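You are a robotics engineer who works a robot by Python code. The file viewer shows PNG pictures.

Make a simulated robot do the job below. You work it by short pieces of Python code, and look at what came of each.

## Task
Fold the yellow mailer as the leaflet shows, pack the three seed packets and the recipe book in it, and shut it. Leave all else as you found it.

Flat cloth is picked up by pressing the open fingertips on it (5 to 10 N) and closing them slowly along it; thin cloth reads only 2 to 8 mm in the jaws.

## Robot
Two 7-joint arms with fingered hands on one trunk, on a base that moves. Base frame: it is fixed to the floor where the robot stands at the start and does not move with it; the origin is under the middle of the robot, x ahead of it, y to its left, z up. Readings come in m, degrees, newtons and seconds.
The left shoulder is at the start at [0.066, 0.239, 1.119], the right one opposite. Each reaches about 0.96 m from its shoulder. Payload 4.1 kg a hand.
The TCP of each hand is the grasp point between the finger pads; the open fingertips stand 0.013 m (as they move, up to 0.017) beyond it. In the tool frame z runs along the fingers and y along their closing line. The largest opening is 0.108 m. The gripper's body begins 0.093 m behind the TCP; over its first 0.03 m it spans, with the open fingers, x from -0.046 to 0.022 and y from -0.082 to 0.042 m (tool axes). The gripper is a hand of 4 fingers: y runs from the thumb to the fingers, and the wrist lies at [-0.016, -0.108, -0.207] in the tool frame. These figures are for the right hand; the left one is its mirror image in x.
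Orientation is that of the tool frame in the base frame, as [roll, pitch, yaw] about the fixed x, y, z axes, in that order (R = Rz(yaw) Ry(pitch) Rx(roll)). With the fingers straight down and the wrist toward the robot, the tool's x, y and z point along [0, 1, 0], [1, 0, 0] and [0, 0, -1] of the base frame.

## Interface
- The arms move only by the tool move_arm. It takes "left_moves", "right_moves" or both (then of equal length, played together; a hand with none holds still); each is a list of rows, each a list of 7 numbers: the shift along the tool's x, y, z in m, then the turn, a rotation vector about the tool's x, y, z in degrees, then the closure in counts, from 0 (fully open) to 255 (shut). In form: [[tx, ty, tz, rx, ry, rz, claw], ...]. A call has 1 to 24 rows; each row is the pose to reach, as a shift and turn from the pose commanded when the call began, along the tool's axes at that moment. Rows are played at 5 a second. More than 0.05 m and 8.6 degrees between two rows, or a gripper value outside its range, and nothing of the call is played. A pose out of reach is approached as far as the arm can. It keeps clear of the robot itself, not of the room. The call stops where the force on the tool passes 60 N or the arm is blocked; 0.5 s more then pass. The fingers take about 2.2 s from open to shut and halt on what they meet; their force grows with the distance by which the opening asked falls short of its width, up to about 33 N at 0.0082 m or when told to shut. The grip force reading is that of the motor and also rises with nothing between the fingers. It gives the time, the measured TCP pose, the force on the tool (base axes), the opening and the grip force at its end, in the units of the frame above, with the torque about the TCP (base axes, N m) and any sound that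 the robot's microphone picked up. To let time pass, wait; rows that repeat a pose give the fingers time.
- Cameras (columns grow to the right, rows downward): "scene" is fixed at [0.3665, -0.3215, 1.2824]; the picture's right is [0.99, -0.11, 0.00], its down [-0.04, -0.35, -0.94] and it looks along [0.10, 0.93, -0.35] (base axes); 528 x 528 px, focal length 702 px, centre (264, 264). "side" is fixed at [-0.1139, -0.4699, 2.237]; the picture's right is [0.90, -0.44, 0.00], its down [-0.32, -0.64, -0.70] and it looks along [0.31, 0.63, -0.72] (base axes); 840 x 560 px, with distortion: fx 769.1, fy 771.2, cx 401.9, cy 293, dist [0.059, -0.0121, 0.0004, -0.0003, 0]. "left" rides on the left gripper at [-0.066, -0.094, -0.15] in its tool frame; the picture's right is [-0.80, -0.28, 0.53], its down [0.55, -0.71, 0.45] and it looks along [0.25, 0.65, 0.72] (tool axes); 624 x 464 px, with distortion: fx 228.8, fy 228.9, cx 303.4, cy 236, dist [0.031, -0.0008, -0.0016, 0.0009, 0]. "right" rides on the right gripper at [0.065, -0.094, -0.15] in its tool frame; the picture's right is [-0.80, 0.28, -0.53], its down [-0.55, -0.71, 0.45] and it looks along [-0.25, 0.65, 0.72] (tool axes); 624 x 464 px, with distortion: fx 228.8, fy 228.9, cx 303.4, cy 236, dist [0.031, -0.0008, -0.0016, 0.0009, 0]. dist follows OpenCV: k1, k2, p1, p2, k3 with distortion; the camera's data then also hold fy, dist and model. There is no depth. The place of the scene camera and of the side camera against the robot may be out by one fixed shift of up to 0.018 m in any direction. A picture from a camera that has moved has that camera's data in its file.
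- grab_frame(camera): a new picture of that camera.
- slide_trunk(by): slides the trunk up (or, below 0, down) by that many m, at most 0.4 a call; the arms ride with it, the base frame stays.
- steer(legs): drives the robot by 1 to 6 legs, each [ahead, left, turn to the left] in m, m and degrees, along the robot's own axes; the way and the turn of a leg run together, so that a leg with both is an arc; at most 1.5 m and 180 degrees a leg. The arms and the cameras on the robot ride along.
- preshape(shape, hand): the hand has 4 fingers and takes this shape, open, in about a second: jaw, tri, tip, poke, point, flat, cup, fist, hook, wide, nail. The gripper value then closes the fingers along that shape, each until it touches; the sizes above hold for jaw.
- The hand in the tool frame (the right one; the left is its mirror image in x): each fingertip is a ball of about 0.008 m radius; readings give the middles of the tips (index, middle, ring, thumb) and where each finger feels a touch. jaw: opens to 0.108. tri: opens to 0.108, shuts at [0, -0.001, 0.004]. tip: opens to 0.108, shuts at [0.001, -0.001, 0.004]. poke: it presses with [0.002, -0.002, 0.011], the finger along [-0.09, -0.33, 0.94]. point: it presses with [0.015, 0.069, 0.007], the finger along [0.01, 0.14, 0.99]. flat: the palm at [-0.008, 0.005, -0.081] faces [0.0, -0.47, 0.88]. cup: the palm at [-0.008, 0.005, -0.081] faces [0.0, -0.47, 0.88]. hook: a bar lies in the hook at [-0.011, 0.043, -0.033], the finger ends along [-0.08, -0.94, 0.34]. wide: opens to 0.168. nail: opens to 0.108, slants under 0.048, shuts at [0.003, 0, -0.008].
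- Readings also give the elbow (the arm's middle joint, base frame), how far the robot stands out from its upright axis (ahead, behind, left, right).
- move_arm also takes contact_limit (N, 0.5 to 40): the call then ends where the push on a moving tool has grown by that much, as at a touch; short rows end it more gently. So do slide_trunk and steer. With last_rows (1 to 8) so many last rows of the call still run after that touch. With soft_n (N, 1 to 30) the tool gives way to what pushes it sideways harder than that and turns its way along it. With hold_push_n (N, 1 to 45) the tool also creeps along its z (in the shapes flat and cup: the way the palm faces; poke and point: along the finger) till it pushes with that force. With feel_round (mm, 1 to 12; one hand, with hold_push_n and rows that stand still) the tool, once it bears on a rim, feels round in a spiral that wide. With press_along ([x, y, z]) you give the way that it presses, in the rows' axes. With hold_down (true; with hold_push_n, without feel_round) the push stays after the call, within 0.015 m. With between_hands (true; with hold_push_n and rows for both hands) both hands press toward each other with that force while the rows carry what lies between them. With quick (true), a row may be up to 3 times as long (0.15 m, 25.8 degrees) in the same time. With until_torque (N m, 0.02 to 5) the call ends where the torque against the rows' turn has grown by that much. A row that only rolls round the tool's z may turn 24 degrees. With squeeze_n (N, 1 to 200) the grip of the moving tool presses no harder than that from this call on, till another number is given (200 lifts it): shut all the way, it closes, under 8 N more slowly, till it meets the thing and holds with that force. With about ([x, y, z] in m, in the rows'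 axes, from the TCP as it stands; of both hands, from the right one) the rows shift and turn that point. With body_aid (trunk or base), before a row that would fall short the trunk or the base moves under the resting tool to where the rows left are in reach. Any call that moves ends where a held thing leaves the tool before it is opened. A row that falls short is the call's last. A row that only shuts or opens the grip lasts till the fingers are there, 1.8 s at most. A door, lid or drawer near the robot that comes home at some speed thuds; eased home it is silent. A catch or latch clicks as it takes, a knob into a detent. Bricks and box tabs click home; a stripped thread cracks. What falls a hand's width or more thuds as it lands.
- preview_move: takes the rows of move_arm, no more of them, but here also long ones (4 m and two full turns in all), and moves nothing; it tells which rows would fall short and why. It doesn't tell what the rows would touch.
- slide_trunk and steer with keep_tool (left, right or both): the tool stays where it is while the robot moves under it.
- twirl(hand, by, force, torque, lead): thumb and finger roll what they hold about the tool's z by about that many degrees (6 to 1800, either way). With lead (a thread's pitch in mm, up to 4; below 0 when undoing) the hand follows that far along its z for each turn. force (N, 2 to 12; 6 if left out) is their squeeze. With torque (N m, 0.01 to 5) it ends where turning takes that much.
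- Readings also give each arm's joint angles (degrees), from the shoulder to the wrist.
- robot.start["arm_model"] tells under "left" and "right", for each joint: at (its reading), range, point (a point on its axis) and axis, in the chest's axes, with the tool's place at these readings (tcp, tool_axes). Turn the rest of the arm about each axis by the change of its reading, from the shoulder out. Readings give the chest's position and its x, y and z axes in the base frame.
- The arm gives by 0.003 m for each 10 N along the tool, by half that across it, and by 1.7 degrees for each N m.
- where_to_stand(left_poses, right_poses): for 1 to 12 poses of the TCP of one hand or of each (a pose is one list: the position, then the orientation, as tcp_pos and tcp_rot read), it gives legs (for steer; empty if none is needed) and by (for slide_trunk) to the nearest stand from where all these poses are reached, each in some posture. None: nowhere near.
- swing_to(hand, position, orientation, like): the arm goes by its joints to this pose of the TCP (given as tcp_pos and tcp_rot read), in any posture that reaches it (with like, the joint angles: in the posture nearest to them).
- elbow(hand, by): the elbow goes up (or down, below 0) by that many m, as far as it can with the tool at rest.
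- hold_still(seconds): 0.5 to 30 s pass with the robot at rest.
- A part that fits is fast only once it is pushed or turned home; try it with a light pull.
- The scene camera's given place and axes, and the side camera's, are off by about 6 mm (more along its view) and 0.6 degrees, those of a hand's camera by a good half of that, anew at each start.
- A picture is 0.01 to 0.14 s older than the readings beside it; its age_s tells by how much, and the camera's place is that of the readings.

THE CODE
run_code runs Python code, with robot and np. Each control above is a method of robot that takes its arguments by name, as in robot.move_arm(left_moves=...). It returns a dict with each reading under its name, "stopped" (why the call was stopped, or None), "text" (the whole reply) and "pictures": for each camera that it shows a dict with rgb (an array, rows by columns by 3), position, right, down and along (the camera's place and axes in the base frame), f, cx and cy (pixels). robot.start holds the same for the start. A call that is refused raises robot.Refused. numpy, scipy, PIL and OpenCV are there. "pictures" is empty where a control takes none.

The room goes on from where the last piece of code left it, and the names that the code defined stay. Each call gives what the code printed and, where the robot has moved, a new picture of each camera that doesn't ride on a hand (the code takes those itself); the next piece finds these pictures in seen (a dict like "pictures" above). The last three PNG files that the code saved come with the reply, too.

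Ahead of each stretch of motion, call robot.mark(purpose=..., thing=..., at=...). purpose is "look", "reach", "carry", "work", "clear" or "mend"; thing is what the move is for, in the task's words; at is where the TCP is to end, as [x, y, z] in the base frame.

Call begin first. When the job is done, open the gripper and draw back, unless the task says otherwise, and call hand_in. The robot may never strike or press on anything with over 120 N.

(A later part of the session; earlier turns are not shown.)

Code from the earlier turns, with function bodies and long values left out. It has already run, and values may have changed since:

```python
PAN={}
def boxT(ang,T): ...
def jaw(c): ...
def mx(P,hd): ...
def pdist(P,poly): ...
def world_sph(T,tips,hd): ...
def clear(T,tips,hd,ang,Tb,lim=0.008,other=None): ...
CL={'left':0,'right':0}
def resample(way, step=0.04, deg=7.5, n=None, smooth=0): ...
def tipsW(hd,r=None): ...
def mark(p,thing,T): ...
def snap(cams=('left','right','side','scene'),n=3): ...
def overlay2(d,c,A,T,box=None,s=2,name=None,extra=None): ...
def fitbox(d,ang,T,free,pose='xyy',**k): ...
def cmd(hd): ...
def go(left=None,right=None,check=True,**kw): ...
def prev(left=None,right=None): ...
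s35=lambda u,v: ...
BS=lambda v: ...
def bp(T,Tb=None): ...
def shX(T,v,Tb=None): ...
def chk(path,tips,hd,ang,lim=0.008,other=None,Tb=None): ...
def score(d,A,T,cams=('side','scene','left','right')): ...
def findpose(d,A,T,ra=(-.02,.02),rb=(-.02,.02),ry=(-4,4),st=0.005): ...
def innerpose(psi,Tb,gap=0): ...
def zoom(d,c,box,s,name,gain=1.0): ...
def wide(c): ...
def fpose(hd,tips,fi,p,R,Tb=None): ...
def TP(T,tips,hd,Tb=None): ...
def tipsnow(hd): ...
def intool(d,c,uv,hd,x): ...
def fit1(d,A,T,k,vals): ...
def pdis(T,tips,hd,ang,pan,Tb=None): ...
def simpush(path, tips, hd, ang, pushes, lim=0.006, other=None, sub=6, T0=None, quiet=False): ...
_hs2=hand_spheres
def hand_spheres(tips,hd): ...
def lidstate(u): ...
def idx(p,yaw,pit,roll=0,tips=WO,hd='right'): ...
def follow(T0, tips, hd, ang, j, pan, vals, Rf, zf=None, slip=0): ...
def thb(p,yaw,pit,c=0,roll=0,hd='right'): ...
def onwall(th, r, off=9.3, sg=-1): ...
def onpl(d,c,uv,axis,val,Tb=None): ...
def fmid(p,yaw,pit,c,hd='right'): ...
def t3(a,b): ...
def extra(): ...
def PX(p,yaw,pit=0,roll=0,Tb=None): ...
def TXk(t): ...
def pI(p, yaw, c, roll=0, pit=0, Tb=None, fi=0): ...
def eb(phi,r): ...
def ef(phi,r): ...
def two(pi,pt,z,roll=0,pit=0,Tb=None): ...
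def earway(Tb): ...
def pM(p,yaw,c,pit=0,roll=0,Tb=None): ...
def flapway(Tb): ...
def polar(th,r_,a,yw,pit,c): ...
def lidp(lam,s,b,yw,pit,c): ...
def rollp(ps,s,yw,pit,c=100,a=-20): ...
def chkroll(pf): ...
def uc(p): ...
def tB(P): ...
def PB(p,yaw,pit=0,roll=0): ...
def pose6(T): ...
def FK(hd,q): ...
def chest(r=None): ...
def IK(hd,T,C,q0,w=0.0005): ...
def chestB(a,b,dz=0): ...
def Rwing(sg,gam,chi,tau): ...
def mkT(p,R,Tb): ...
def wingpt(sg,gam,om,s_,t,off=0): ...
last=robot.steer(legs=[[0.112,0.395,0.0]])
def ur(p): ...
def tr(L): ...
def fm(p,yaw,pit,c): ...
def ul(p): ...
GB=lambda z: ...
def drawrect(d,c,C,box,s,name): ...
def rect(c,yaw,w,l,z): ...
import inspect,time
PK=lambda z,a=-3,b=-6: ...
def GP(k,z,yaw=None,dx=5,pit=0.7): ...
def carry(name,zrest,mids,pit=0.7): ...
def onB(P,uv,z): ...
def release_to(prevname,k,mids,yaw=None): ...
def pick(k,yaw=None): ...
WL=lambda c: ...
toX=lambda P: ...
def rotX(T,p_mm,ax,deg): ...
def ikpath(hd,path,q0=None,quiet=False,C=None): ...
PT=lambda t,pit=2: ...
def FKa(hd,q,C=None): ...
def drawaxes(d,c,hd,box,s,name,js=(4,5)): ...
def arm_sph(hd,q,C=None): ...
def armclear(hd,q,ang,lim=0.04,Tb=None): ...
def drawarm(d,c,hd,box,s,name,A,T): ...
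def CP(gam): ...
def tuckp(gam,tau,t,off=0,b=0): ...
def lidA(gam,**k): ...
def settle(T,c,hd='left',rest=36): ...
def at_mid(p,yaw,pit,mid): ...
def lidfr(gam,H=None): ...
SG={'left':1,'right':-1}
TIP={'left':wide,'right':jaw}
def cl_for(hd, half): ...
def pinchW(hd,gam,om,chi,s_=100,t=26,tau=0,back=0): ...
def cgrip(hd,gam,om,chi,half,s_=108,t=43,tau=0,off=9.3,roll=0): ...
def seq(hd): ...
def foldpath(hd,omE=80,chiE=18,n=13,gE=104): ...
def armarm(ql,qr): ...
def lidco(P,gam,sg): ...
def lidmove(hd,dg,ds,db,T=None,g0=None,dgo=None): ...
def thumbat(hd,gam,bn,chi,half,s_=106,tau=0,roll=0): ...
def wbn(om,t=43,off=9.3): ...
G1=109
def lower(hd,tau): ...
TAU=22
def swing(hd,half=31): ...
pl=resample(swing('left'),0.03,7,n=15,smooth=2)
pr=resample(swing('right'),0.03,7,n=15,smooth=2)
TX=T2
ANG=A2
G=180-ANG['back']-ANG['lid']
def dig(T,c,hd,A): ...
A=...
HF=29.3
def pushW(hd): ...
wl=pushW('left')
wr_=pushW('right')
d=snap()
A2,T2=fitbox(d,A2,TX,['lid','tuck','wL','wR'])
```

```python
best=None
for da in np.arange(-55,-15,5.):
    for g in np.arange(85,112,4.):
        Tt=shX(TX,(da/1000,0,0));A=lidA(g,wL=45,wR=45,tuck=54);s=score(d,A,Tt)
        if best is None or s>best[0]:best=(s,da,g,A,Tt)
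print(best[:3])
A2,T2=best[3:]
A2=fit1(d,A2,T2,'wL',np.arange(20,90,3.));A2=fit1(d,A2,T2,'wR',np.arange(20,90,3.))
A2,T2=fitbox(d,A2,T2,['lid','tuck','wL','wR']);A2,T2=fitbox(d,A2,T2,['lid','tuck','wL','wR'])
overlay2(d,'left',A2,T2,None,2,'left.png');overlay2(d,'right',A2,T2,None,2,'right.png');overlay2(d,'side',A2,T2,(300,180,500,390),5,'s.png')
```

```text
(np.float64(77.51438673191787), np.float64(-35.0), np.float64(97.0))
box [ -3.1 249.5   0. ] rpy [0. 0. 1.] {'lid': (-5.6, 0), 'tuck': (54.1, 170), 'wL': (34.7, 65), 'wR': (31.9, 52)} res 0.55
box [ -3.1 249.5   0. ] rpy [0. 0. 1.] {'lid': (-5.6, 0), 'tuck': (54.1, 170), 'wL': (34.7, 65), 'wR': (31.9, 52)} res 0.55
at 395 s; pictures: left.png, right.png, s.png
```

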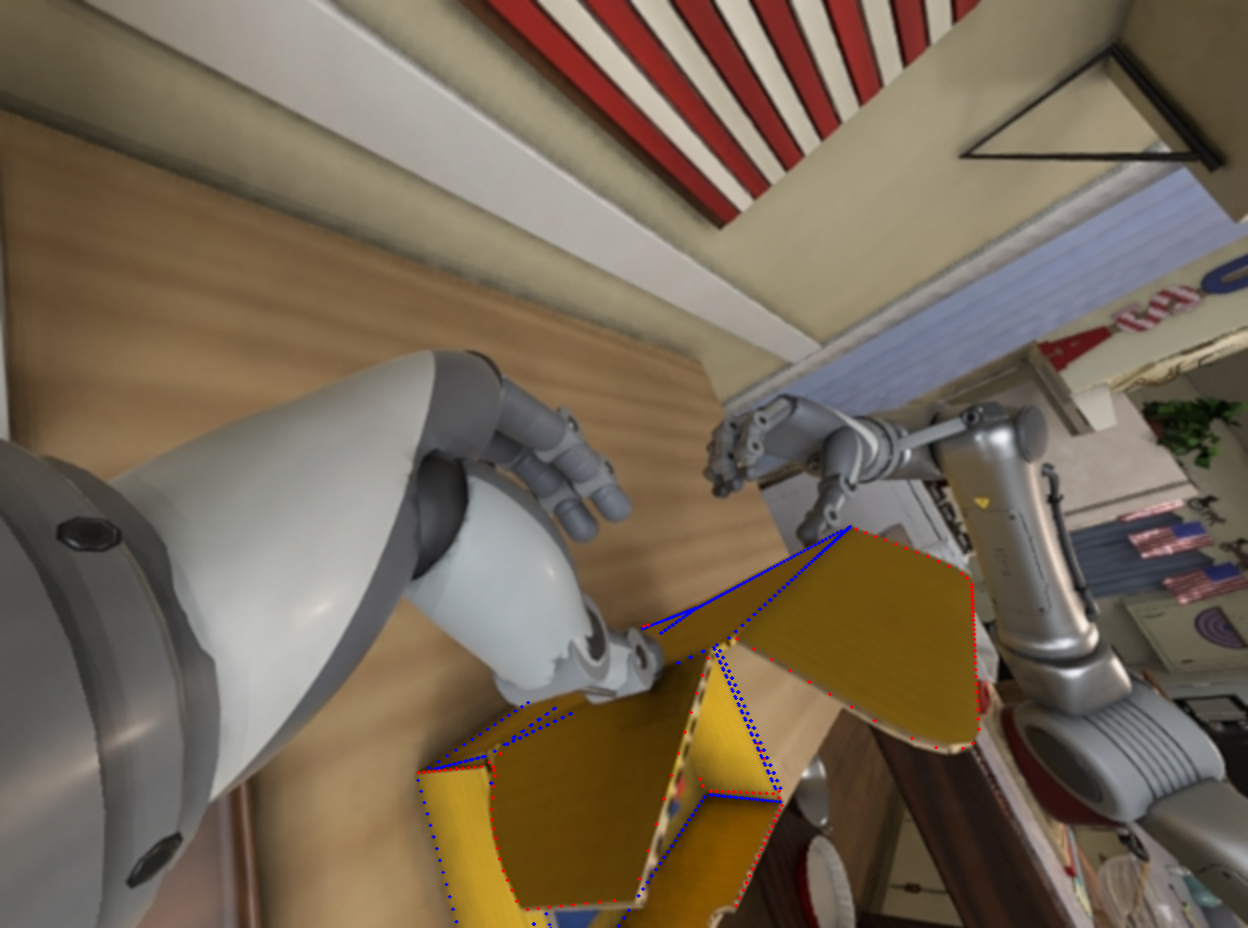

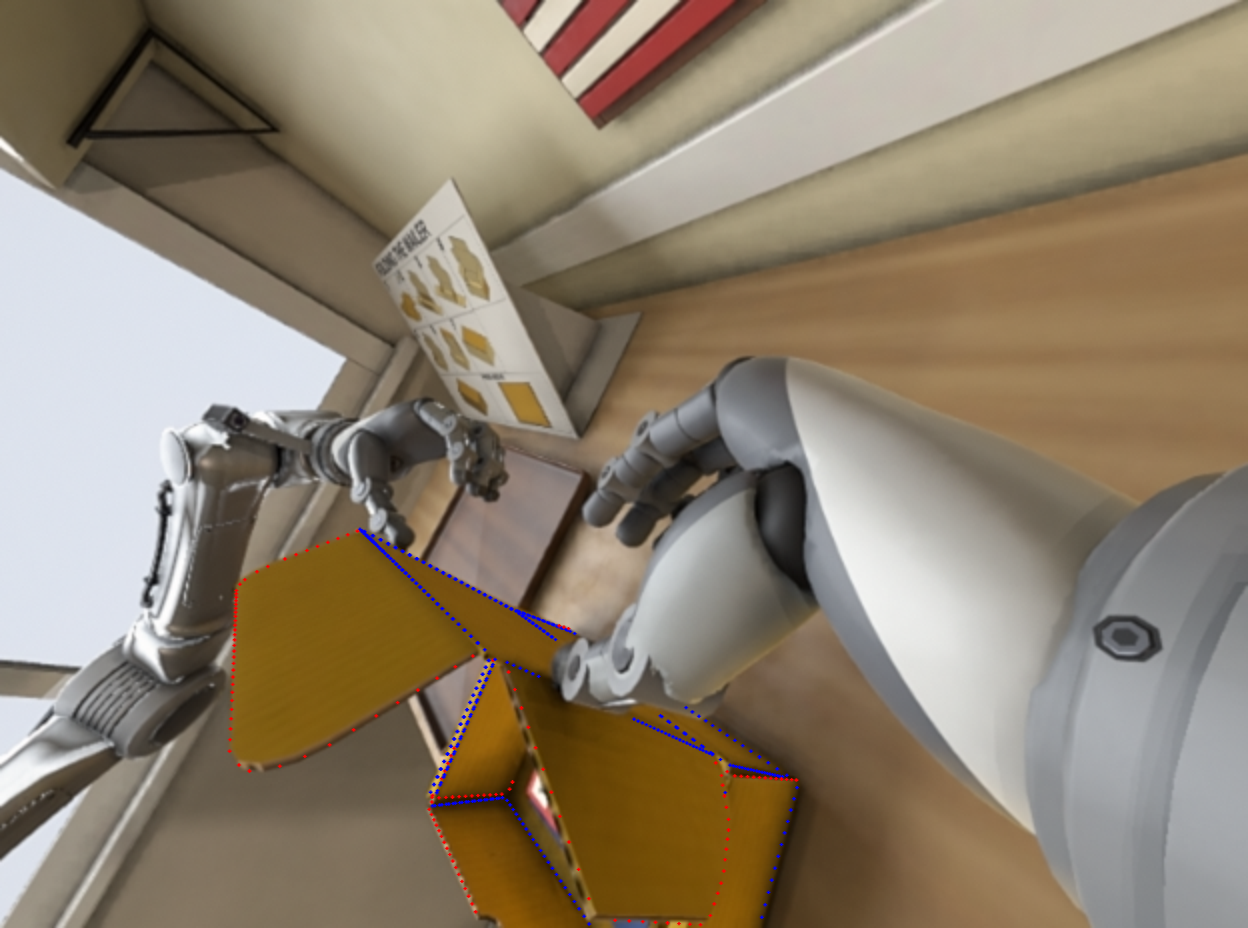

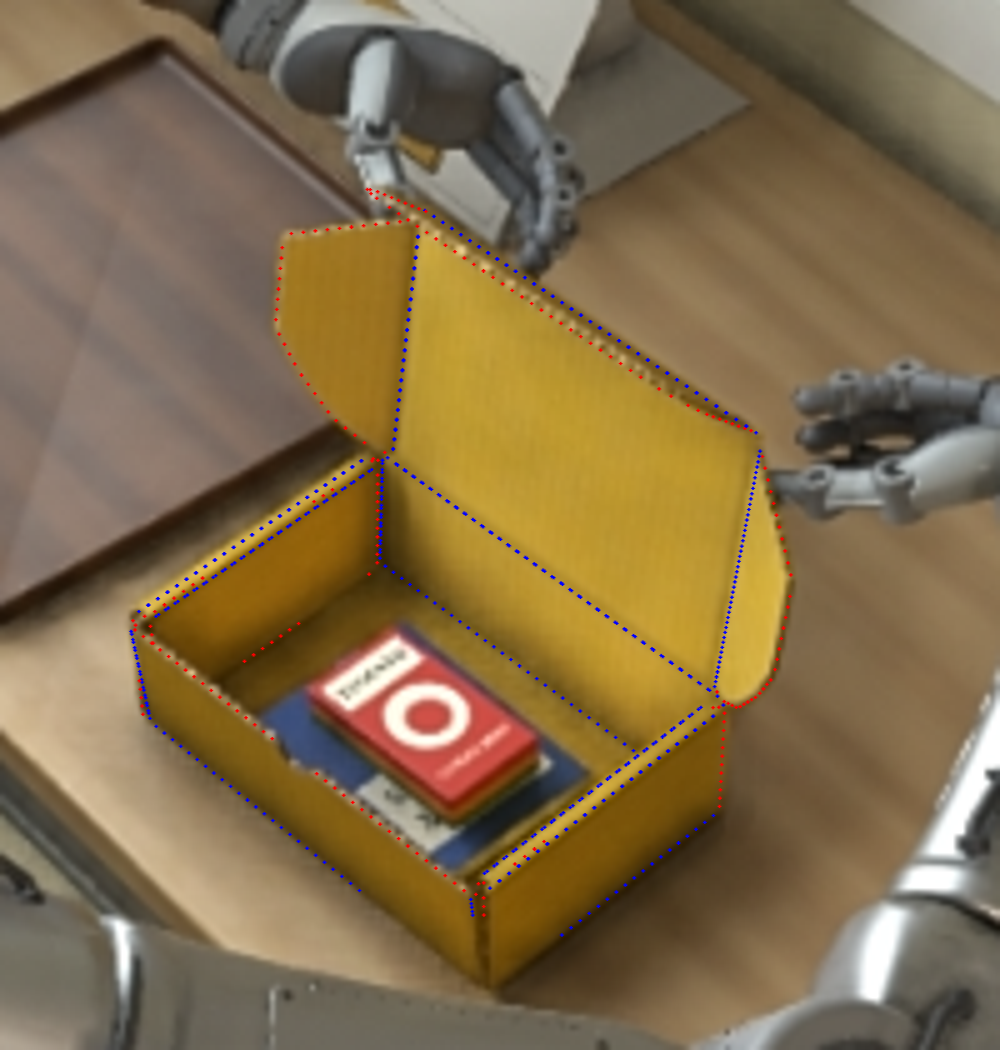

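```python
TXprev=TX;TX=T2;ANG=A2;G=180-ANG['back']-ANG['lid'];print(G,last.get('stands'),[k for k in last if 'stand' in k])
def Rp(sg,gam,om,tau,lam):
    R=Rwing(sg,gam,90-om,tau);y,z=R[:,1],R[:,2];l=np.radians(lam)
    z2=np.cos(l)*z-np.sin(l)*y;y2=np.cos(l)*y+np.sin(l)*z
    return np.c_[R[:,0],y2,z2]
def pinP(hd,gam,om,tau,lam,s_=112,t=30,back=0,dy=0):
    sg=SG[hd];R=Rp(sg,gam,om,tau,lam);return mkT(wingpt(sg,gam,om,s_,t)-R[:,2]*(3.3+back)+R[:,1]*dy,R,TX)
def qnear(hd,T,q):
    return IK(hd,T,chest(),q)
for tau in(45,58,70):
  for lam in(20,28):
    K=[(107,35,tau,0),(104,65,tau,lam*.5),(100,96,tau,lam),(80,96,tau,lam),(60,96,tau,lam),(40,96,tau,lam)]
    Q={}
    for hd in('left','right'):
        q=np.array(last[hd+'_joint angles']);Tp=cmd(hd);Q[hd]=[]
        for k in K:
            T=pinP(hd,*k);o=ikpath(hd,resample([(Tp,0),(T,0)],0.03,8),q,quiet=True);q=o[-1][0];Tp=T;Q[hd].append((q,max(x[1] for x in o),o[-1][3]))
    print('tau',tau,'lam',lam)
    for k,a,b in zip(K,Q['left'],Q['right']):
        A=lidA(k[0],wL=k[1],wR=k[1])
        print('  ',k[:2],a[0].round(0).astype(int),round(a[1]),b[0].round(0).astype(int),round(b[1]),'wr',a[2][5].round(0),'elb',a[2][3].round(0),'aa',armarm(a[0],b[0]),armclear('left',a[0],A,0.03),clear(pinP('left',*k),wide(250),'left',A,TX,0.012,other=(pinP('right',*k),jaw(248),'right')))
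```

```text
99.29035256687013 None ['stands out']
tau 45 lam 20
   (107, 35) [ 45  42 -47 122  31 -89 123] 0 [ 42  52 -44 122  38 -80 117] 0 wr [-35. 202. 368.] elb [-189.  481.  245.] aa 262 {} {'wL': 'idxT:1'}
   (104, 65) [  48   31  -50  122   23 -113  144] 0 [  45   43  -48  125   28 -104  140] 0 wr [-62. 130. 375.] elb [-166.  416.  224.] aa 130 {} {'wL': 'idxT:0'}
   (100, 96) [  53   33  -60  121   26 -114  171] 18 [  53   41  -60  125   30 -114  171] 7 wr [-67.  98. 360.] elb [-146.  412.  253.] aa 70 {} {'wL': 'idxT:-0', 'other': 'wrist-wrist:4'}
   (80, 96) [  22    1  -45  115  -41 -109  137] 18 [  30   26  -53  127  -19 -114  155] 7 wr [-165.   57.  299.] elb [-313.  258.   77.] aa -44 {} {'wL': 'idxT:-0', 'other': 'wrist-wrist:4'}
   (60, 96) [ 13  10 -56 113 -58 -94 159] 0 [  21   31  -64  122  -44 -100  171] 0 wr [-228.   57.  201.] elb [-370.  322.   58.] aa -7 {} {'wL': 'idxT:-0', 'other': 'wrist-wrist:4'}
   (40, 96) [ -9  -2 -40 103 -90 -58 171] 10 [-17  -6 -24 109 -90 -35 171] 8 wr [-256.   62.  122.] elb [-515.  253.   45.] aa 18 {} {'outL': 'rngT:10', 'spL': 'rngT:10', 'inL': 'rngT:12', 'wL': 'idxT:-0', 'other': 'wrist-wrist:4'}
tau 45 lam 28
   (107, 35) [ 45  42 -47 122  31 -89 123] 0 [ 42  52 -44 122  38 -80 117] 0 wr [-35. 202. 368.] elb [-189.  481.  245.] aa 262 {} {'wL': 'idxT:1'}
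   (104, 65) [  46   33  -48  123   26 -109  143] 0 [  44   45  -46  125   32 -100  139] 0 wr [-57. 146. 377.] elb [-172.  427.  223.] aa 157 {} {'wL': 'idxT:0'}
   (100, 96) [  51   32  -56  123   26 -114  171] 8 [  46   38  -51  126   26 -114  165] 0 wr [-74. 107. 366.] elb [-155.  412.  238.] aa 81 {} {'wL': 'idxT:-1'}
   (80, 96) [  33   21  -59  125  -17 -114  161] 7 [  36   40  -63  133   -6 -107  171] 0 wr [-170.   90.  299.] elb [-238.  373.  131.] aa 56 {} {'wL': 'idxT:-1'}
   (60, 96) [ 23  23 -68 118 -46 -99 171] 0 [ 17  35 -61 125 -43 -88 171] 0 wr [-233.   90.  200.] elb [-305.  399.   98.] aa 69 {} {'wL': 'idxT:-1'}
   (40, 96) [-14  -3 -35 106 -90 -43 171] 9 [-20  -9 -17 110 -90 -18 171] 7 wr [-259.   95.  118.] elb [-542.  254.   48.] aa 83 {} {'outL': 'rngT:10', 'spL': 'rngT:10', 'inL': 'rngT:12', 'wL': 'idxT:-1'}
tau 58 lam 20
   (107, 35) [ 57  44 -55 118  44 -94 122] 0 [ 53  53 -53 118  47 -87 113] 0 wr [ -6. 173. 393.] elb [-149.  472.  307.] aa 222 {} {'wL': 'idxT:1'}
   (104, 65) [  59   36  -56  117   44 -114  148] 0 [  56   46  -53  120   46 -108  140] 0 wr [-20. 114. 401.] elb [-128.  421.  294.] aa 115 {} {'wL': 'idxT:0'}
   (100, 96) [  62   35  -59  115   50 -114  171] 18 [  60   43  -59  120   51 -114  171] 6 wr [-13.  95. 396.] elb [-118.  409.  310.] aa 67 {} {'tuck': 'th0:9', 'wL': 'idxT:-0', 'other': 'wrist-wrist:13'}
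   (80, 96) [  43   30  -61  127    6 -114  171] 21 [  43   40  -60  132   13 -114  171] 9 wr [-133.  108.  320.] elb [-192.  415.  191.] aa 84 {} {'tuck': 'th0:9', 'wL': 'idxT:-0', 'other': 'wrist-wrist:13'}
   (60, 96) [  15    5  -52  117  -48 -102  146] 0 [  26   31  -63  129  -28 -109  165] 6 wr [-212.   61.  251.] elb [-358.  291.   59.] aa -21 {} {'tuck': 'th0:9', 'wL': 'idxT:-0', 'other': 'wrist-wrist:13'}
   (40, 96) [  6  12 -58 107 -68 -85 171] 0 [  2  22 -51 115 -64 -76 171] 0 wr [-256.   61.  140.] elb [-415.  338.   50.] aa 12 {} {'tuck': 'th0:9', 'outL': 'rngT:10', 'spL': 'rngT:10', 'inL': 'rngT:12', 'wL': 'idxT:-0', 'other': 'wrist-wrist:13'}
tau 58 lam 28
   (107, 35) [ 57  44 -55 118  44 -94 122] 0 [ 53  53 -53 118  47 -87 113] 0 wr [ -6. 173. 393.] elb [-149.  472.  307.] aa 222 {} {'wL': 'idxT:1'}
   (104, 65) [  57   36  -53  117   46 -111  146] 0 [  55   47  -51  120   49 -104  139] 0 wr [-15. 129. 403.] elb [-134.  429.  289.] aa 140 {} {'wL': 'idxT:0'}
   (100, 96) [  56   34  -53  118   47 -114  171] 9 [  54   42  -51  122   48 -114  168] 0 wr [-25. 113. 396.] elb [-134.  415.  278.] aa 95 {} {'wL': 'idxT:-1'}
   (80, 96) [  42   30  -59  129    9 -114  171] 10 [  41   41  -57  134   16 -112  171] 0 wr [-137.  115.  331.] elb [-195.  416.  189.] aa 98 {} {'wL': 'idxT:-1'}
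   (60, 96) [  19   16  -57  123  -37 -102  155] 0 [  26   39  -65  132  -23 -100  171] 0 wr [-217.   94.  251.] elb [-328.  357.   77.] aa 56 {} {'wL': 'idxT:-1'}
   (40, 96) [  3  15 -56 111 -67 -75 171] 0 [ -2  24 -47 117 -62 -64 171] 0 wr [-260.   94.  138.] elb [-434.  364.   51.] aa 76 {} {'outL': 'rngT:10', 'spL': 'rngT:10', 'inL': 'rngT:12', 'wL': 'idxT:-1'}
tau 70 lam 20
   (107, 35) [ 65  42 -61 112  53 -99 117] 0 [ 62  51 -59 114  54 -94 109] 0 wr [ 21. 142. 408.] elb [-122.  448.  347.] aa 167 {} {'wL': 'idxT:1'}
   (104, 65) [  67   36  -60  110   60 -114  146] 0 [  64   45  -57  113   59 -111  137] 0 wr [ 22.  97. 415.] elb [-106.  408.  346.] aa 83 {} {'tuck': 'th1:9', 'wL': 'idxT:0'}
   (100, 96) [  70   35  -61  107   69 -114  171] 13 [  67   43  -61  113   68 -114  171] 2 wr [ 36.  83. 415.] elb [-98. 394. 357.] aa 49 {} {'tuck': 'th1:-5', 'wL': 'idxT:-0', 'other': 'wrist-wrist:21'}
   (80, 96) [  49   34  -57  126   30 -114  171] 23 [  49   43  -56  131   35 -114  171] 11 wr [-87. 119. 359.] elb [-162.  428.  237.] aa 109 {} {'tuck': 'th1:-5', 'wL': 'idxT:-0', 'other': 'wrist-wrist:21'}
   (60, 96) [  20    3  -48  120  -37 -114  140] 21 [  22   21  -48  130  -22 -114  147] 10 wr [-188.   66.  294.] elb [-326.  273.   71.] aa -38 {} {'tuck': 'th1:-5', 'wL': 'idxT:-0', 'other': 'wrist-wrist:21'}
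   (40, 96) [ 11  13 -60 115 -54 -96 161] 0 [ 12  28 -60 123 -45 -93 166] 0 wr [-248.   66.  189.] elb [-383.  340.   56.] aa -1 {} {'tuck': 'th1:-5', 'outL': 'rngT:12', 'spL': 'rngT:12', 'wL': 'idxT:-0', 'other': 'wrist-wrist:21'}
tau 70 lam 28
   (107, 35) [ 65  42 -61 112  53 -99 117] 0 [ 62  51 -59 114  54 -94 109] 0 wr [ 21. 142. 408.] elb [-122.  448.  347.] aa 167 {} {'wL': 'idxT:1'}
   (104, 65) [  65   36  -56  110   60 -113  144] 0 [  63   46  -56  112   62 -108  136] 0 wr [ 28. 112. 418.] elb [-112.  413.  332.] aa 106 {} {'tuck': 'th1:11', 'wL': 'idxT:0'}
   (100, 96) [  63   35  -53  111   64 -114  171] 8 [  60   42  -51  115   64 -114  168] 0 wr [ 23. 110. 415.] elb [-115.  409.  316.] aa 95 {} {'tuck': 'th1:2', 'wL': 'idxT:-1'}
   (80, 96) [  46   33  -54  128   29 -114  171] 13 [  46   42  -52  132   35 -114  171] 1 wr [-95. 128. 363.] elb [-174.  427.  219.] aa 120 {} {'tuck': 'th1:2', 'wL': 'idxT:-1'}
   (60, 96) [  26   17  -55  127  -20 -114  155] 11 [  32   41  -62  137   -4 -107  171] 0 wr [-192.   98.  293.] elb [-284.  354.   97.] aa 62 {} {'tuck': 'th1:2', 'wL': 'idxT:-1'}
   (40, 96) [ 18  24 -68 120 -45 -96 171] 0 [ 12  35 -61 126 -41 -86 171] 0 wr [-252.   98.  187.] elb [-338.  404.   85.] aa 82 {} {'tuck': 'th1:2', 'outL': 'rngT:11', 'spL': 'rngT:11', 'wL': 'idxT:-1'}
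at 395 s; pictures: scene, side
```

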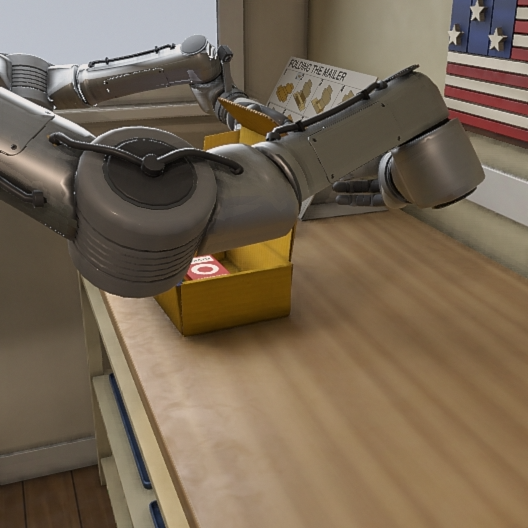

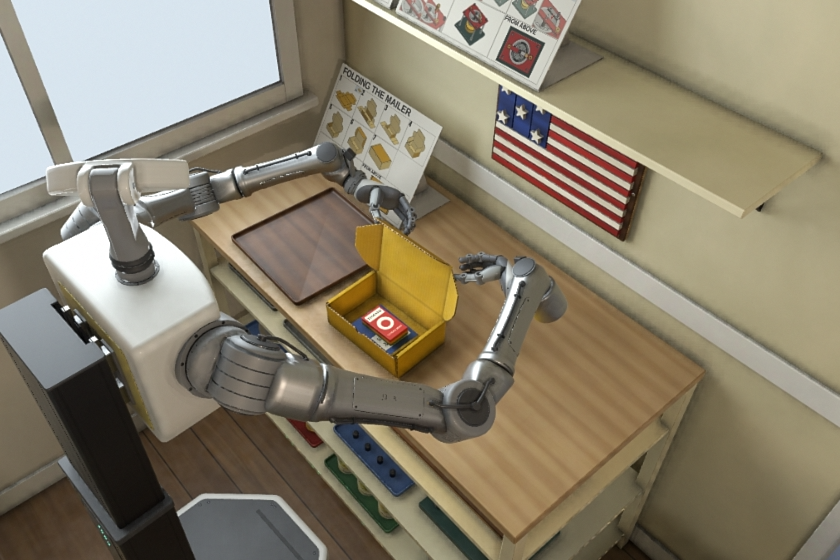

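```python
def padP(hd,gam,om,tau,lam,half=30,s_=108,t=34,off=9.3,omh=None):
    sg=SG[hd];R=Rp(sg,gam,om if omh is None else omh,tau,lam);c=cl_for(hd,half);m=mx(TIP[hd](c)[1],hd)*1000
    return mkT(wingpt(sg,gam,om,s_,t,off)-R@m,R,TX),round(c)
for tau in(25,40,52):
  for lam in(45,55):
    K=[(107,35,tau,20),(104,65,tau,(20+lam)/2),(100,100,tau,lam),(80,100,tau,lam),(60,100,tau,lam),(45,100,tau,lam),(32,100,tau,lam)]
    Q={}
    for hd in('left','right'):
        q=np.array(last[hd+'_joint angles']);Tp=cmd(hd);Q[hd]=[]
        for k in K:
            T,c=padP(hd,*k);o=ikpath(hd,resample([(Tp,0),(T,0)],0.03,8),q,quiet=True);q=o[-1][0];Tp=T;Q[hd].append((q,max(x[1] for x in o),o[-1][3]))
    print('tau',tau,'lam',lam)
    for k,a,b in zip(K,Q['left'],Q['right']):
        A=lidA(k[0],wL=k[1],wR=k[1]);T,c=padP('left',*k)
        print('  ',k[:2],a[0].round(0).astype(int),round(a[1]),b[0].round(0).astype(int),round(b[1]),'wr',a[2][5].round(0),'elb',a[2][3].round(0),'aa',armarm(a[0],b[0]),armclear('left',a[0],A,0.03),clear(T,wide(c),'left',A,TX,0.015))
```

```text
tau 25 lam 45
   (107, 35) [ 30  44 -34 123  42 -61 115] 0 [ 30  56 -33 120  57 -51 106] 0 wr [-39. 293. 324.] elb [-263.  520.  200.] aa 415 {} {'wL': 'idxT:-0'}
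   (104, 65) [ 28  34 -38 130  17 -81 135] 0 [ 25  47 -33 130  28 -70 131] 0 wr [-99. 226. 332.] elb [-264.  464.  154.] aa 287 {} {'wL': 'idxT:-0'}
   (100, 100) [  30   19  -48  126  -13 -101  151] 0 [ 26  31 -42 131  -4 -93 150] 0 wr [-146.  123.  322.] elb [-255.  368.  118.] aa 81 {} {'wL': 'idxT:0'}
   (80, 100) [ 20  25 -60 123 -41 -84 164] 0 [ 12  33 -50 128 -36 -71 160] 0 wr [-218.  123.  229.] elb [-320.  412.   96.] aa 110 {} {'wL': 'idxT:-0'}
   (60, 100) [-16  -4 -29 110 -90 -24 171] 3 [-20 -14 -13 113 -70   0 148] 0 wr [-254.  125.  129.] elb [-553.  247.   51.] aa 110 {} {'wL': 'idxT:-0'}
   (45, 100) [-14   4 -34 110 -90 -30 171] 24 [-22 -22  -7 103 -32  27 105] 0 wr [-268.  133.  120.] elb [-546.  299.   47.] aa 96 {} {'wL': 'idxT:-0'}
   (32, 100) [ -1  19 -52 107 -90 -57 171] 42 [-16 -21  -2  88 -24  49  98] 0 wr [-282.  114.   95.] elb [-465.  387.   55.] aa 95 {} {'front': 'th2:-6', 'eFL': 'rngT:5', 'outL': 'rngT:-1', 'spL': 'rngT:-1', 'inL': 'rngT:2', 'wL': 'idxT:-0', 'table': 'palm:-11'}
tau 25 lam 55
   (107, 35) [ 30  44 -34 123  42 -61 115] 0 [ 30  56 -33 120  57 -51 106] 0 wr [-39. 293. 324.] elb [-263.  520.  200.] aa 415 {} {'wL': 'idxT:-0'}
   (104, 65) [ 27  36 -35 130  23 -75 132] 0 [ 25  49 -31 129  35 -64 128] 0 wr [-90. 246. 329.] elb [-271.  478.  159.] aa 325 {} {'wL': 'idxT:-0'}
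   (100, 100) [ 25  23 -43 130  -6 -89 148] 0 [ 22  35 -36 133   5 -81 146] 0 wr [-143.  166.  316.] elb [-280.  396.  111.] aa 161 {} {'wL': 'idxT:0'}
   (80, 100) [ 12  25 -51 126 -37 -66 157] 0 [  4  31 -39 130 -27 -54 149] 0 wr [-213.  166.  224.] elb [-371.  424.   82.] aa 175 {} {'wL': 'idxT:0'}
   (60, 100) [-19  -8 -20 110 -90  -3 171] 1 [-17   3 -18 114 -57  -3 148] 0 wr [-248.  168.  120.] elb [-568.  227.   57.] aa 196 {} {'wL': 'idxT:0'}
   (45, 100) [-19  -2 -21 111 -90  -3 171] 22 [-19 -15  -4 101 -45  31 122] 0 wr [-257.  182.  114.] elb [-573.  264.   54.] aa 194 {} {'wL': 'idxT:0'}
   (32, 100) [-13  12 -33 111 -90 -21 171] 40 [-13 -17   2  87 -35  53 109] 0 wr [-266.  173.  107.] elb [-542.  349.   52.] aa 195 {} {'front': 'th3:-6', 'eFL': 'rngT:6', 'outL': 'rngT:0', 'spL': 'rngT:0', 'inL': 'rngT:2', 'wL': 'idxT:0', 'table': 'palm:-12'}
tau 40 lam 45
   (107, 35) [ 44  50 -43 121  54 -70 116] 0 [ 44  60 -42 118  65 -62 106] 0 wr [ -5. 266. 371.] elb [-206.  526.  276.] aa 377 {} {'lid': 'idxT:15', 'wL': 'idxT:-0'}
   (104, 65) [ 43  43 -44 127  38 -88 143] 0 [ 41  55 -41 127  47 -77 136] 0 wr [-56. 212. 379.] elb [-198.  490.  241.] aa 285 {} {'lid': 'idxT:15', 'wL': 'idxT:-0'}
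   (100, 100) [  44   30  -51  128   18 -108  169] 0 [  40   42  -46  132   24 -100  164] 0 wr [-104.  129.  370.] elb [-182.  413.  202.] aa 129 {} {'lid': 'idxT:15', 'wL': 'idxT:0'}
   (80, 100) [  33   31  -64  131  -16 -100  171] 0 [ 27  44 -58 136 -12 -88 169] 0 wr [-195.  129.  289.] elb [-242.  432.  152.] aa 139 {} {'lid': 'idxT:15', 'wL': 'idxT:-0'}
   (60, 100) [ 12  25 -61 121 -54 -75 171] 0 [  5  35 -51 125 -49 -61 171] 0 wr [-253.  129.  181.] elb [-376.  421.   79.] aa 141 {} {'lid': 'idxT:15', 'wL': 'idxT:-0'}
   (45, 100) [-21  -6 -27 110 -90 -17 171] 7 [-24 -17 -11 111 -61   7 139] 0 wr [-270.  135.  119.] elb [-582.  231.   59.] aa 113 {} {'lid': 'idxT:15', 'wL': 'idxT:-0'}
   (32, 100) [-20  -2 -28 110 -90 -18 171] 25 [-23 -22  -5 100 -36  29 111] 0 wr [-274.  147.  109.] elb [-581.  261.   56.] aa 112 {} {'front': 'th2:10', 'lid': 'idxT:15', 'eFL': 'rngT:2', 'outL': 'rngT:-2', 'spL': 'rngT:-2', 'inL': 'rngT:0', 'wL': 'idxT:-0'}
tau 40 lam 55
   (107, 35) [ 44  50 -43 121  54 -70 116] 0 [ 44  60 -42 118  65 -62 106] 0 wr [ -5. 266. 371.] elb [-206.  526.  276.] aa 377 {} {'lid': 'idxT:15', 'wL': 'idxT:-0'}
   (104, 65) [ 42  45 -42 127  43 -82 140] 0 [ 40  56 -39 126  53 -72 132] 0 wr [-46. 231. 376.] elb [-206.  503.  245.] aa 319 {} {'lid': 'idxT:15', 'wL': 'idxT:-0'}
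   (100, 100) [ 39  34 -47 131  21 -96 165] 0 [ 35  46 -41 133  29 -87 160] 0 wr [-103.  172.  362.] elb [-208.  447.  193.] aa 204 {} {'lid': 'idxT:15', 'wL': 'idxT:0'}
   (80, 100) [ 28  36 -59 134 -14 -84 168] 0 [ 18  44 -47 137  -7 -72 160] 0 wr [-192.  172.  281.] elb [-277.  469.  148.] aa 209 {} {'lid': 'idxT:15', 'wL': 'idxT:0'}
   (60, 100) [  8  30 -56 122 -51 -58 171] 0 [  0  38 -45 125 -46 -45 171] 0 wr [-247.  172.  175.] elb [-403.  452.   86.] aa 227 {} {'lid': 'idxT:15', 'wL': 'idxT:0'}
   (45, 100) [-25 -19 -17 108 -61  10 135] 0 [-20  -2 -13 111 -59   7 149] 0 wr [-262.  172.   87.] elb [-595.  155.   83.] aa 161 {} {'lid': 'idxT:15', 'wL': 'idxT:0'}
   (32, 100) [-24 -22 -12  97 -38  32 108] 0 [-20 -16  -2  98 -47  35 126] 0 wr [-257.  172.    9.] elb [-580.  137.   87.] aa 115 {} {'front': 'th3:11', 'lid': 'idxT:15', 'eFL': 'rngT:3', 'outL': 'rngT:-2', 'spL': 'rngT:-2', 'inL': 'rngT:1', 'wL': 'idxT:0'}
tau 52 lam 45
   (107, 35) [ 55  51 -50 116  64 -77 115] 0 [ 54  59 -49 114  72 -72 104] 0 wr [ 26. 236. 400.] elb [-168.  510.  326.] aa 327 {} {'lid': 'idxT:12', 'wL': 'idxT:-0'}
   (104, 65) [ 53  44 -47 122  55 -92 144] 0 [ 52  56 -48 122  62 -82 136] 0 wr [-14. 196. 408.] elb [-163.  482.  292.] aa 262 {} {'lid': 'idxT:12', 'wL': 'idxT:-0'}
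   (100, 100) [  48   30  -45  125   36 -111  171] 0 [  46   44  -44  128   44 -102  167] 0 wr [-63. 135. 400.] elb [-163.  410.  225.] aa 145 {} {'lid': 'idxT:12', 'tuck': 'th2:14', 'wL': 'idxT:0'}
   (80, 100) [  37   30  -58  134    2 -106  171] 0 [ 34  46 -54 139   9 -94 171] 0 wr [-166.  135.  331.] elb [-220.  426.  168.] aa 149 {} {'lid': 'idxT:12', 'tuck': 'th2:14', 'wL': 'idxT:-0'}
   (60, 100) [ 22  29 -66 129 -35 -89 171] 0 [ 15  42 -58 134 -30 -76 171] 0 wr [-240.  135.  231.] elb [-314.  437.  109.] aa 149 {} {'lid': 'idxT:12', 'tuck': 'th2:14', 'wL': 'idxT:-0'}
   (45, 100) [ -3  18 -50 116 -66 -55 171] 0 [ -8  26 -41 120 -59 -44 171] 0 wr [-271.  135.  143.] elb [-474.  382.   53.] aa 150 {} {'lid': 'idxT:12', 'tuck': 'th2:14', 'wL': 'idxT:-0'}
   (32, 100) [-24  -9 -24 110 -90 -10 171] 11 [-26 -21  -6 107 -61  17 139] 0 wr [-277.  147.  106.] elb [-599.  216.   67.] aa 125 {} {'lid': 'idxT:12', 'tuck': 'th2:14', 'eFL': 'rngT:0', 'outL': 'rngT:-2', 'spL': 'rngT:-2', 'inL': 'rngT:0', 'wL': 'idxT:-0'}
tau 52 lam 55
   (107, 35) [ 55  51 -50 116  64 -77 115] 0 [ 54  59 -49 114  72 -72 104] 0 wr [ 26. 236. 400.] elb [-168.  510.  326.] aa 327 {} {'lid': 'idxT:12', 'wL': 'idxT:-0'}
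   (104, 65) [ 52  46 -46 121  59 -87 141] 0 [ 51  57 -46 120  67 -79 132] 0 wr [ -5. 216. 405.] elb [-170.  495.  295.] aa 295 {} {'lid': 'idxT:12', 'wL': 'idxT:-0'}
   (100, 100) [  43   34  -41  128   38 -100  167] 0 [ 41  47 -39 129  47 -90 162] 0 wr [-64. 178. 390.] elb [-187.  443.  214.] aa 219 {} {'lid': 'idxT:12', 'tuck': 'th2:15', 'wL': 'idxT:0'}
   (80, 100) [ 32  36 -54 137   4 -91 169] 0 [ 25  47 -45 139  13 -80 163] 0 wr [-164.  178.  322.] elb [-249.  467.  167.] aa 221 {} {'lid': 'idxT:12', 'tuck': 'th2:15', 'wL': 'idxT:0'}
   (60, 100) [ 17  35 -62 130 -33 -72 171] 0 [  7  43 -48 133 -25 -57 165] 0 wr [-235.  178.  223.] elb [-343.  476.  117.] aa 227 {} {'lid': 'idxT:12', 'tuck': 'th2:15', 'wL': 'idxT:0'}
   (45, 100) [ -6  21 -45 117 -62 -40 171] 0 [-10  29 -35 120 -55 -28 171] 0 wr [-263.  178.  136.] elb [-492.  407.   61.] aa 236 {} {'lid': 'idxT:12', 'tuck': 'th2:15', 'wL': 'idxT:0'}
   (32, 100) [-27 -21 -13 104 -60  19 133] 0 [-22  -6 -10 107 -55  17 144] 0 wr [-269.  178.   57.] elb [-597.  139.   91.] aa 164 {} {'lid': 'idxT:12', 'tuck': 'th2:15', 'eFL': 'rngT:1', 'outL': 'rngT:-2', 'spL': 'rngT:-2', 'inL': 'rngT:0', 'wL': 'idxT:0'}
at 395 s; pictures: scene, side
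```

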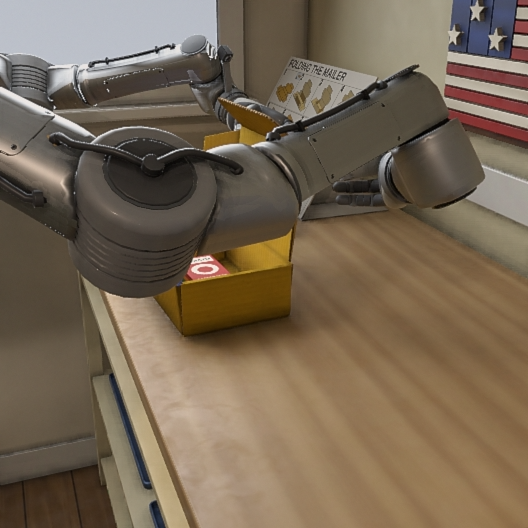

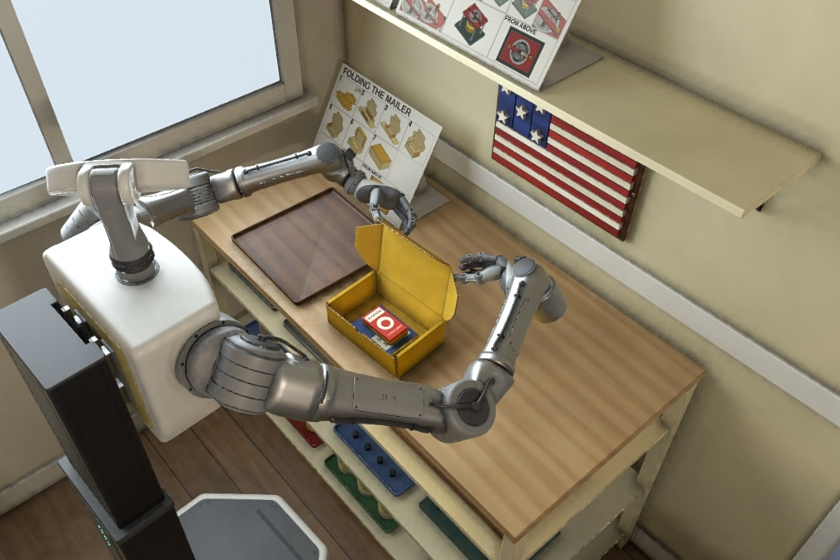

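```python
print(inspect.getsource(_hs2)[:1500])
FM=np.array([-0.010,0.114,-0.021])
def flatP(hd,gam,om,elev,lam,s_=112,t=36,off=9.3,m=None,omh=None):
    sg=SG[hd];tau=elev-(gam-90);R=Rp(sg,gam,om if omh is None else omh,tau,lam);m=mx(FM,hd) if m is None else m
    return mkT(wingpt(sg,gam,om,s_,t,off)-R@m*1000,R,TX)
for elev in(35,50,65):
    K=[(107,35,elev,87),(105,65,elev,93),(102,100,elev,100),(80,100,elev,100),(60,100,elev,100),(45,100,elev,100),(32,100,elev,100)]
    Q={}
    for hd in('left','right'):
        q=np.array(last[hd+'_joint angles']);Tp=cmd(hd);Q[hd]=[]
        for k in K:
            T=flatP(hd,*k);o=ikpath(hd,resample([(Tp,0),(T,0)],0.03,8),q,quiet=True);q=o[-1][0];Tp=T;Q[hd].append((q,max(x[1] for x in o),o[-1][3]))
    print('elev',elev)
    for k,a,b in zip(K,Q['left'],Q['right']):
        A=lidA(k[0],wL=k[1],wR=k[1])
        print('  ',k[:2],a[0].round(0).astype(int),round(a[1]),b[0].round(0).astype(int),round(b[1]),'tcp',toX(flatP('left',*k)[:3,3]).round(0),'wr',a[2][5].round(0),'elb',a[2][3].round(0),armclear('left',a[0],A,0.03))
```

```text
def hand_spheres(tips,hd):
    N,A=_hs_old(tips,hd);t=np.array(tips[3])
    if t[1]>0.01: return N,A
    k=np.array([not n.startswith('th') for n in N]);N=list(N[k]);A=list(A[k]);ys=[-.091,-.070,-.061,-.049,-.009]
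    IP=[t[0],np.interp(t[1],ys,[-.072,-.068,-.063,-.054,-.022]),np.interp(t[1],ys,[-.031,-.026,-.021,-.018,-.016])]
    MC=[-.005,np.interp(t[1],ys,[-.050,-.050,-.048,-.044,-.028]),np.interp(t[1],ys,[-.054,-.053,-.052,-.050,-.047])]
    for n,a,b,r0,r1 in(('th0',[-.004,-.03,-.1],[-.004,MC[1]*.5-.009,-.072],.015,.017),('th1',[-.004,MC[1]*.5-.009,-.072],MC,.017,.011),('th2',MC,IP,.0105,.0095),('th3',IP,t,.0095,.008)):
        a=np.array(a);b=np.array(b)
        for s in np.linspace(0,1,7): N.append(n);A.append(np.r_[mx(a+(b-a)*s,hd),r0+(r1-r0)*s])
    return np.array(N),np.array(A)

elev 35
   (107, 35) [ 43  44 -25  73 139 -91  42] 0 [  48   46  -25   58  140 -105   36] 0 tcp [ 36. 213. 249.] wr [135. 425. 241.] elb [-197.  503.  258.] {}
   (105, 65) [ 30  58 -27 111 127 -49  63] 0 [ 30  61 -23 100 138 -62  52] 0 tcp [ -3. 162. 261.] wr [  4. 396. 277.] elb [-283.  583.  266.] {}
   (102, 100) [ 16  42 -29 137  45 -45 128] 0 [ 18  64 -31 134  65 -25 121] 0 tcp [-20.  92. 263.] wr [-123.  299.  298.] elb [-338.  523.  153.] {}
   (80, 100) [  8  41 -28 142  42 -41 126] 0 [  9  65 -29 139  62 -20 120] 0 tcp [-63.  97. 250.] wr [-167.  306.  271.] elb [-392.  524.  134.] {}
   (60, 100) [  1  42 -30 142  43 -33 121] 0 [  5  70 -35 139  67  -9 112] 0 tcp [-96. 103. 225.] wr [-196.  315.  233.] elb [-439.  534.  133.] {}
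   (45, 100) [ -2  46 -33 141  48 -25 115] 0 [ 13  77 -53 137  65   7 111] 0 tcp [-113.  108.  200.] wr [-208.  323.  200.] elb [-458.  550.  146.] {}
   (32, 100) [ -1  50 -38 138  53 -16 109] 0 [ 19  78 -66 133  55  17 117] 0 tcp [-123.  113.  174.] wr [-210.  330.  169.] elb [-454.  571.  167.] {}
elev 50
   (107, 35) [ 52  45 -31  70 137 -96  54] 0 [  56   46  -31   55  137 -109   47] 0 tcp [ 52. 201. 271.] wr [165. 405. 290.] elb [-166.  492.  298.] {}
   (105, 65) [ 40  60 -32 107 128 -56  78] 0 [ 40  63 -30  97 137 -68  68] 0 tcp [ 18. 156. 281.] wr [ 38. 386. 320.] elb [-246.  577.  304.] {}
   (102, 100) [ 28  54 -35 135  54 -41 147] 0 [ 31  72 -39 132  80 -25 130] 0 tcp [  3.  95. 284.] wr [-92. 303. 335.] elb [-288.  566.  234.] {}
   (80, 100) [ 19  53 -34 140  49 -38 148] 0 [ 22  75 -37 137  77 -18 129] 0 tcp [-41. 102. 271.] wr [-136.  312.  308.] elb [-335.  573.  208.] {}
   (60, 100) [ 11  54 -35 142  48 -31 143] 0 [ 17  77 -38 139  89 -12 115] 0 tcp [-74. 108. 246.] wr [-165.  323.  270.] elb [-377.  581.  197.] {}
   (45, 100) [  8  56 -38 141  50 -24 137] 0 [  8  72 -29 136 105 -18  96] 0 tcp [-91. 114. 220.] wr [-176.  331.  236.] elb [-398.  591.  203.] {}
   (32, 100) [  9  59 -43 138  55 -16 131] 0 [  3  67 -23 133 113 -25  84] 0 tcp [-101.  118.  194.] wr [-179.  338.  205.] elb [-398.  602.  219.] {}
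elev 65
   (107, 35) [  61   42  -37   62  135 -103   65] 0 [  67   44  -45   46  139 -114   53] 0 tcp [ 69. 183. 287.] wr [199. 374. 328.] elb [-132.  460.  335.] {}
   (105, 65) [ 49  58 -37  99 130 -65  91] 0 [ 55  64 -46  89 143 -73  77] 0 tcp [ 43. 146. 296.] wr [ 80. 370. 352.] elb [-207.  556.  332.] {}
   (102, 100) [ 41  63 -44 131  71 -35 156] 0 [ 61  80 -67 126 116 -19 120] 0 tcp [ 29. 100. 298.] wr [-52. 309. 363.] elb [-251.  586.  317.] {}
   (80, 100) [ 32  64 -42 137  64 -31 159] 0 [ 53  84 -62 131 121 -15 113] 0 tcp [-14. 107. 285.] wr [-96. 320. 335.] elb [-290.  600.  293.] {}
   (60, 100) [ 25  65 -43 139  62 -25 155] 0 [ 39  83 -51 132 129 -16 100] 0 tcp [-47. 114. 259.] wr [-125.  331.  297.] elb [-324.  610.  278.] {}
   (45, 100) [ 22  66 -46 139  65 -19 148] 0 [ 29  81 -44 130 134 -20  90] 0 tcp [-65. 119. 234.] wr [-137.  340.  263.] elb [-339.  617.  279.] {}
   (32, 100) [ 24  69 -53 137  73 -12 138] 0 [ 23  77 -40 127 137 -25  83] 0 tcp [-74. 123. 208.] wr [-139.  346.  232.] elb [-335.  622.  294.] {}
at 395 s; pictures: scene, side
```

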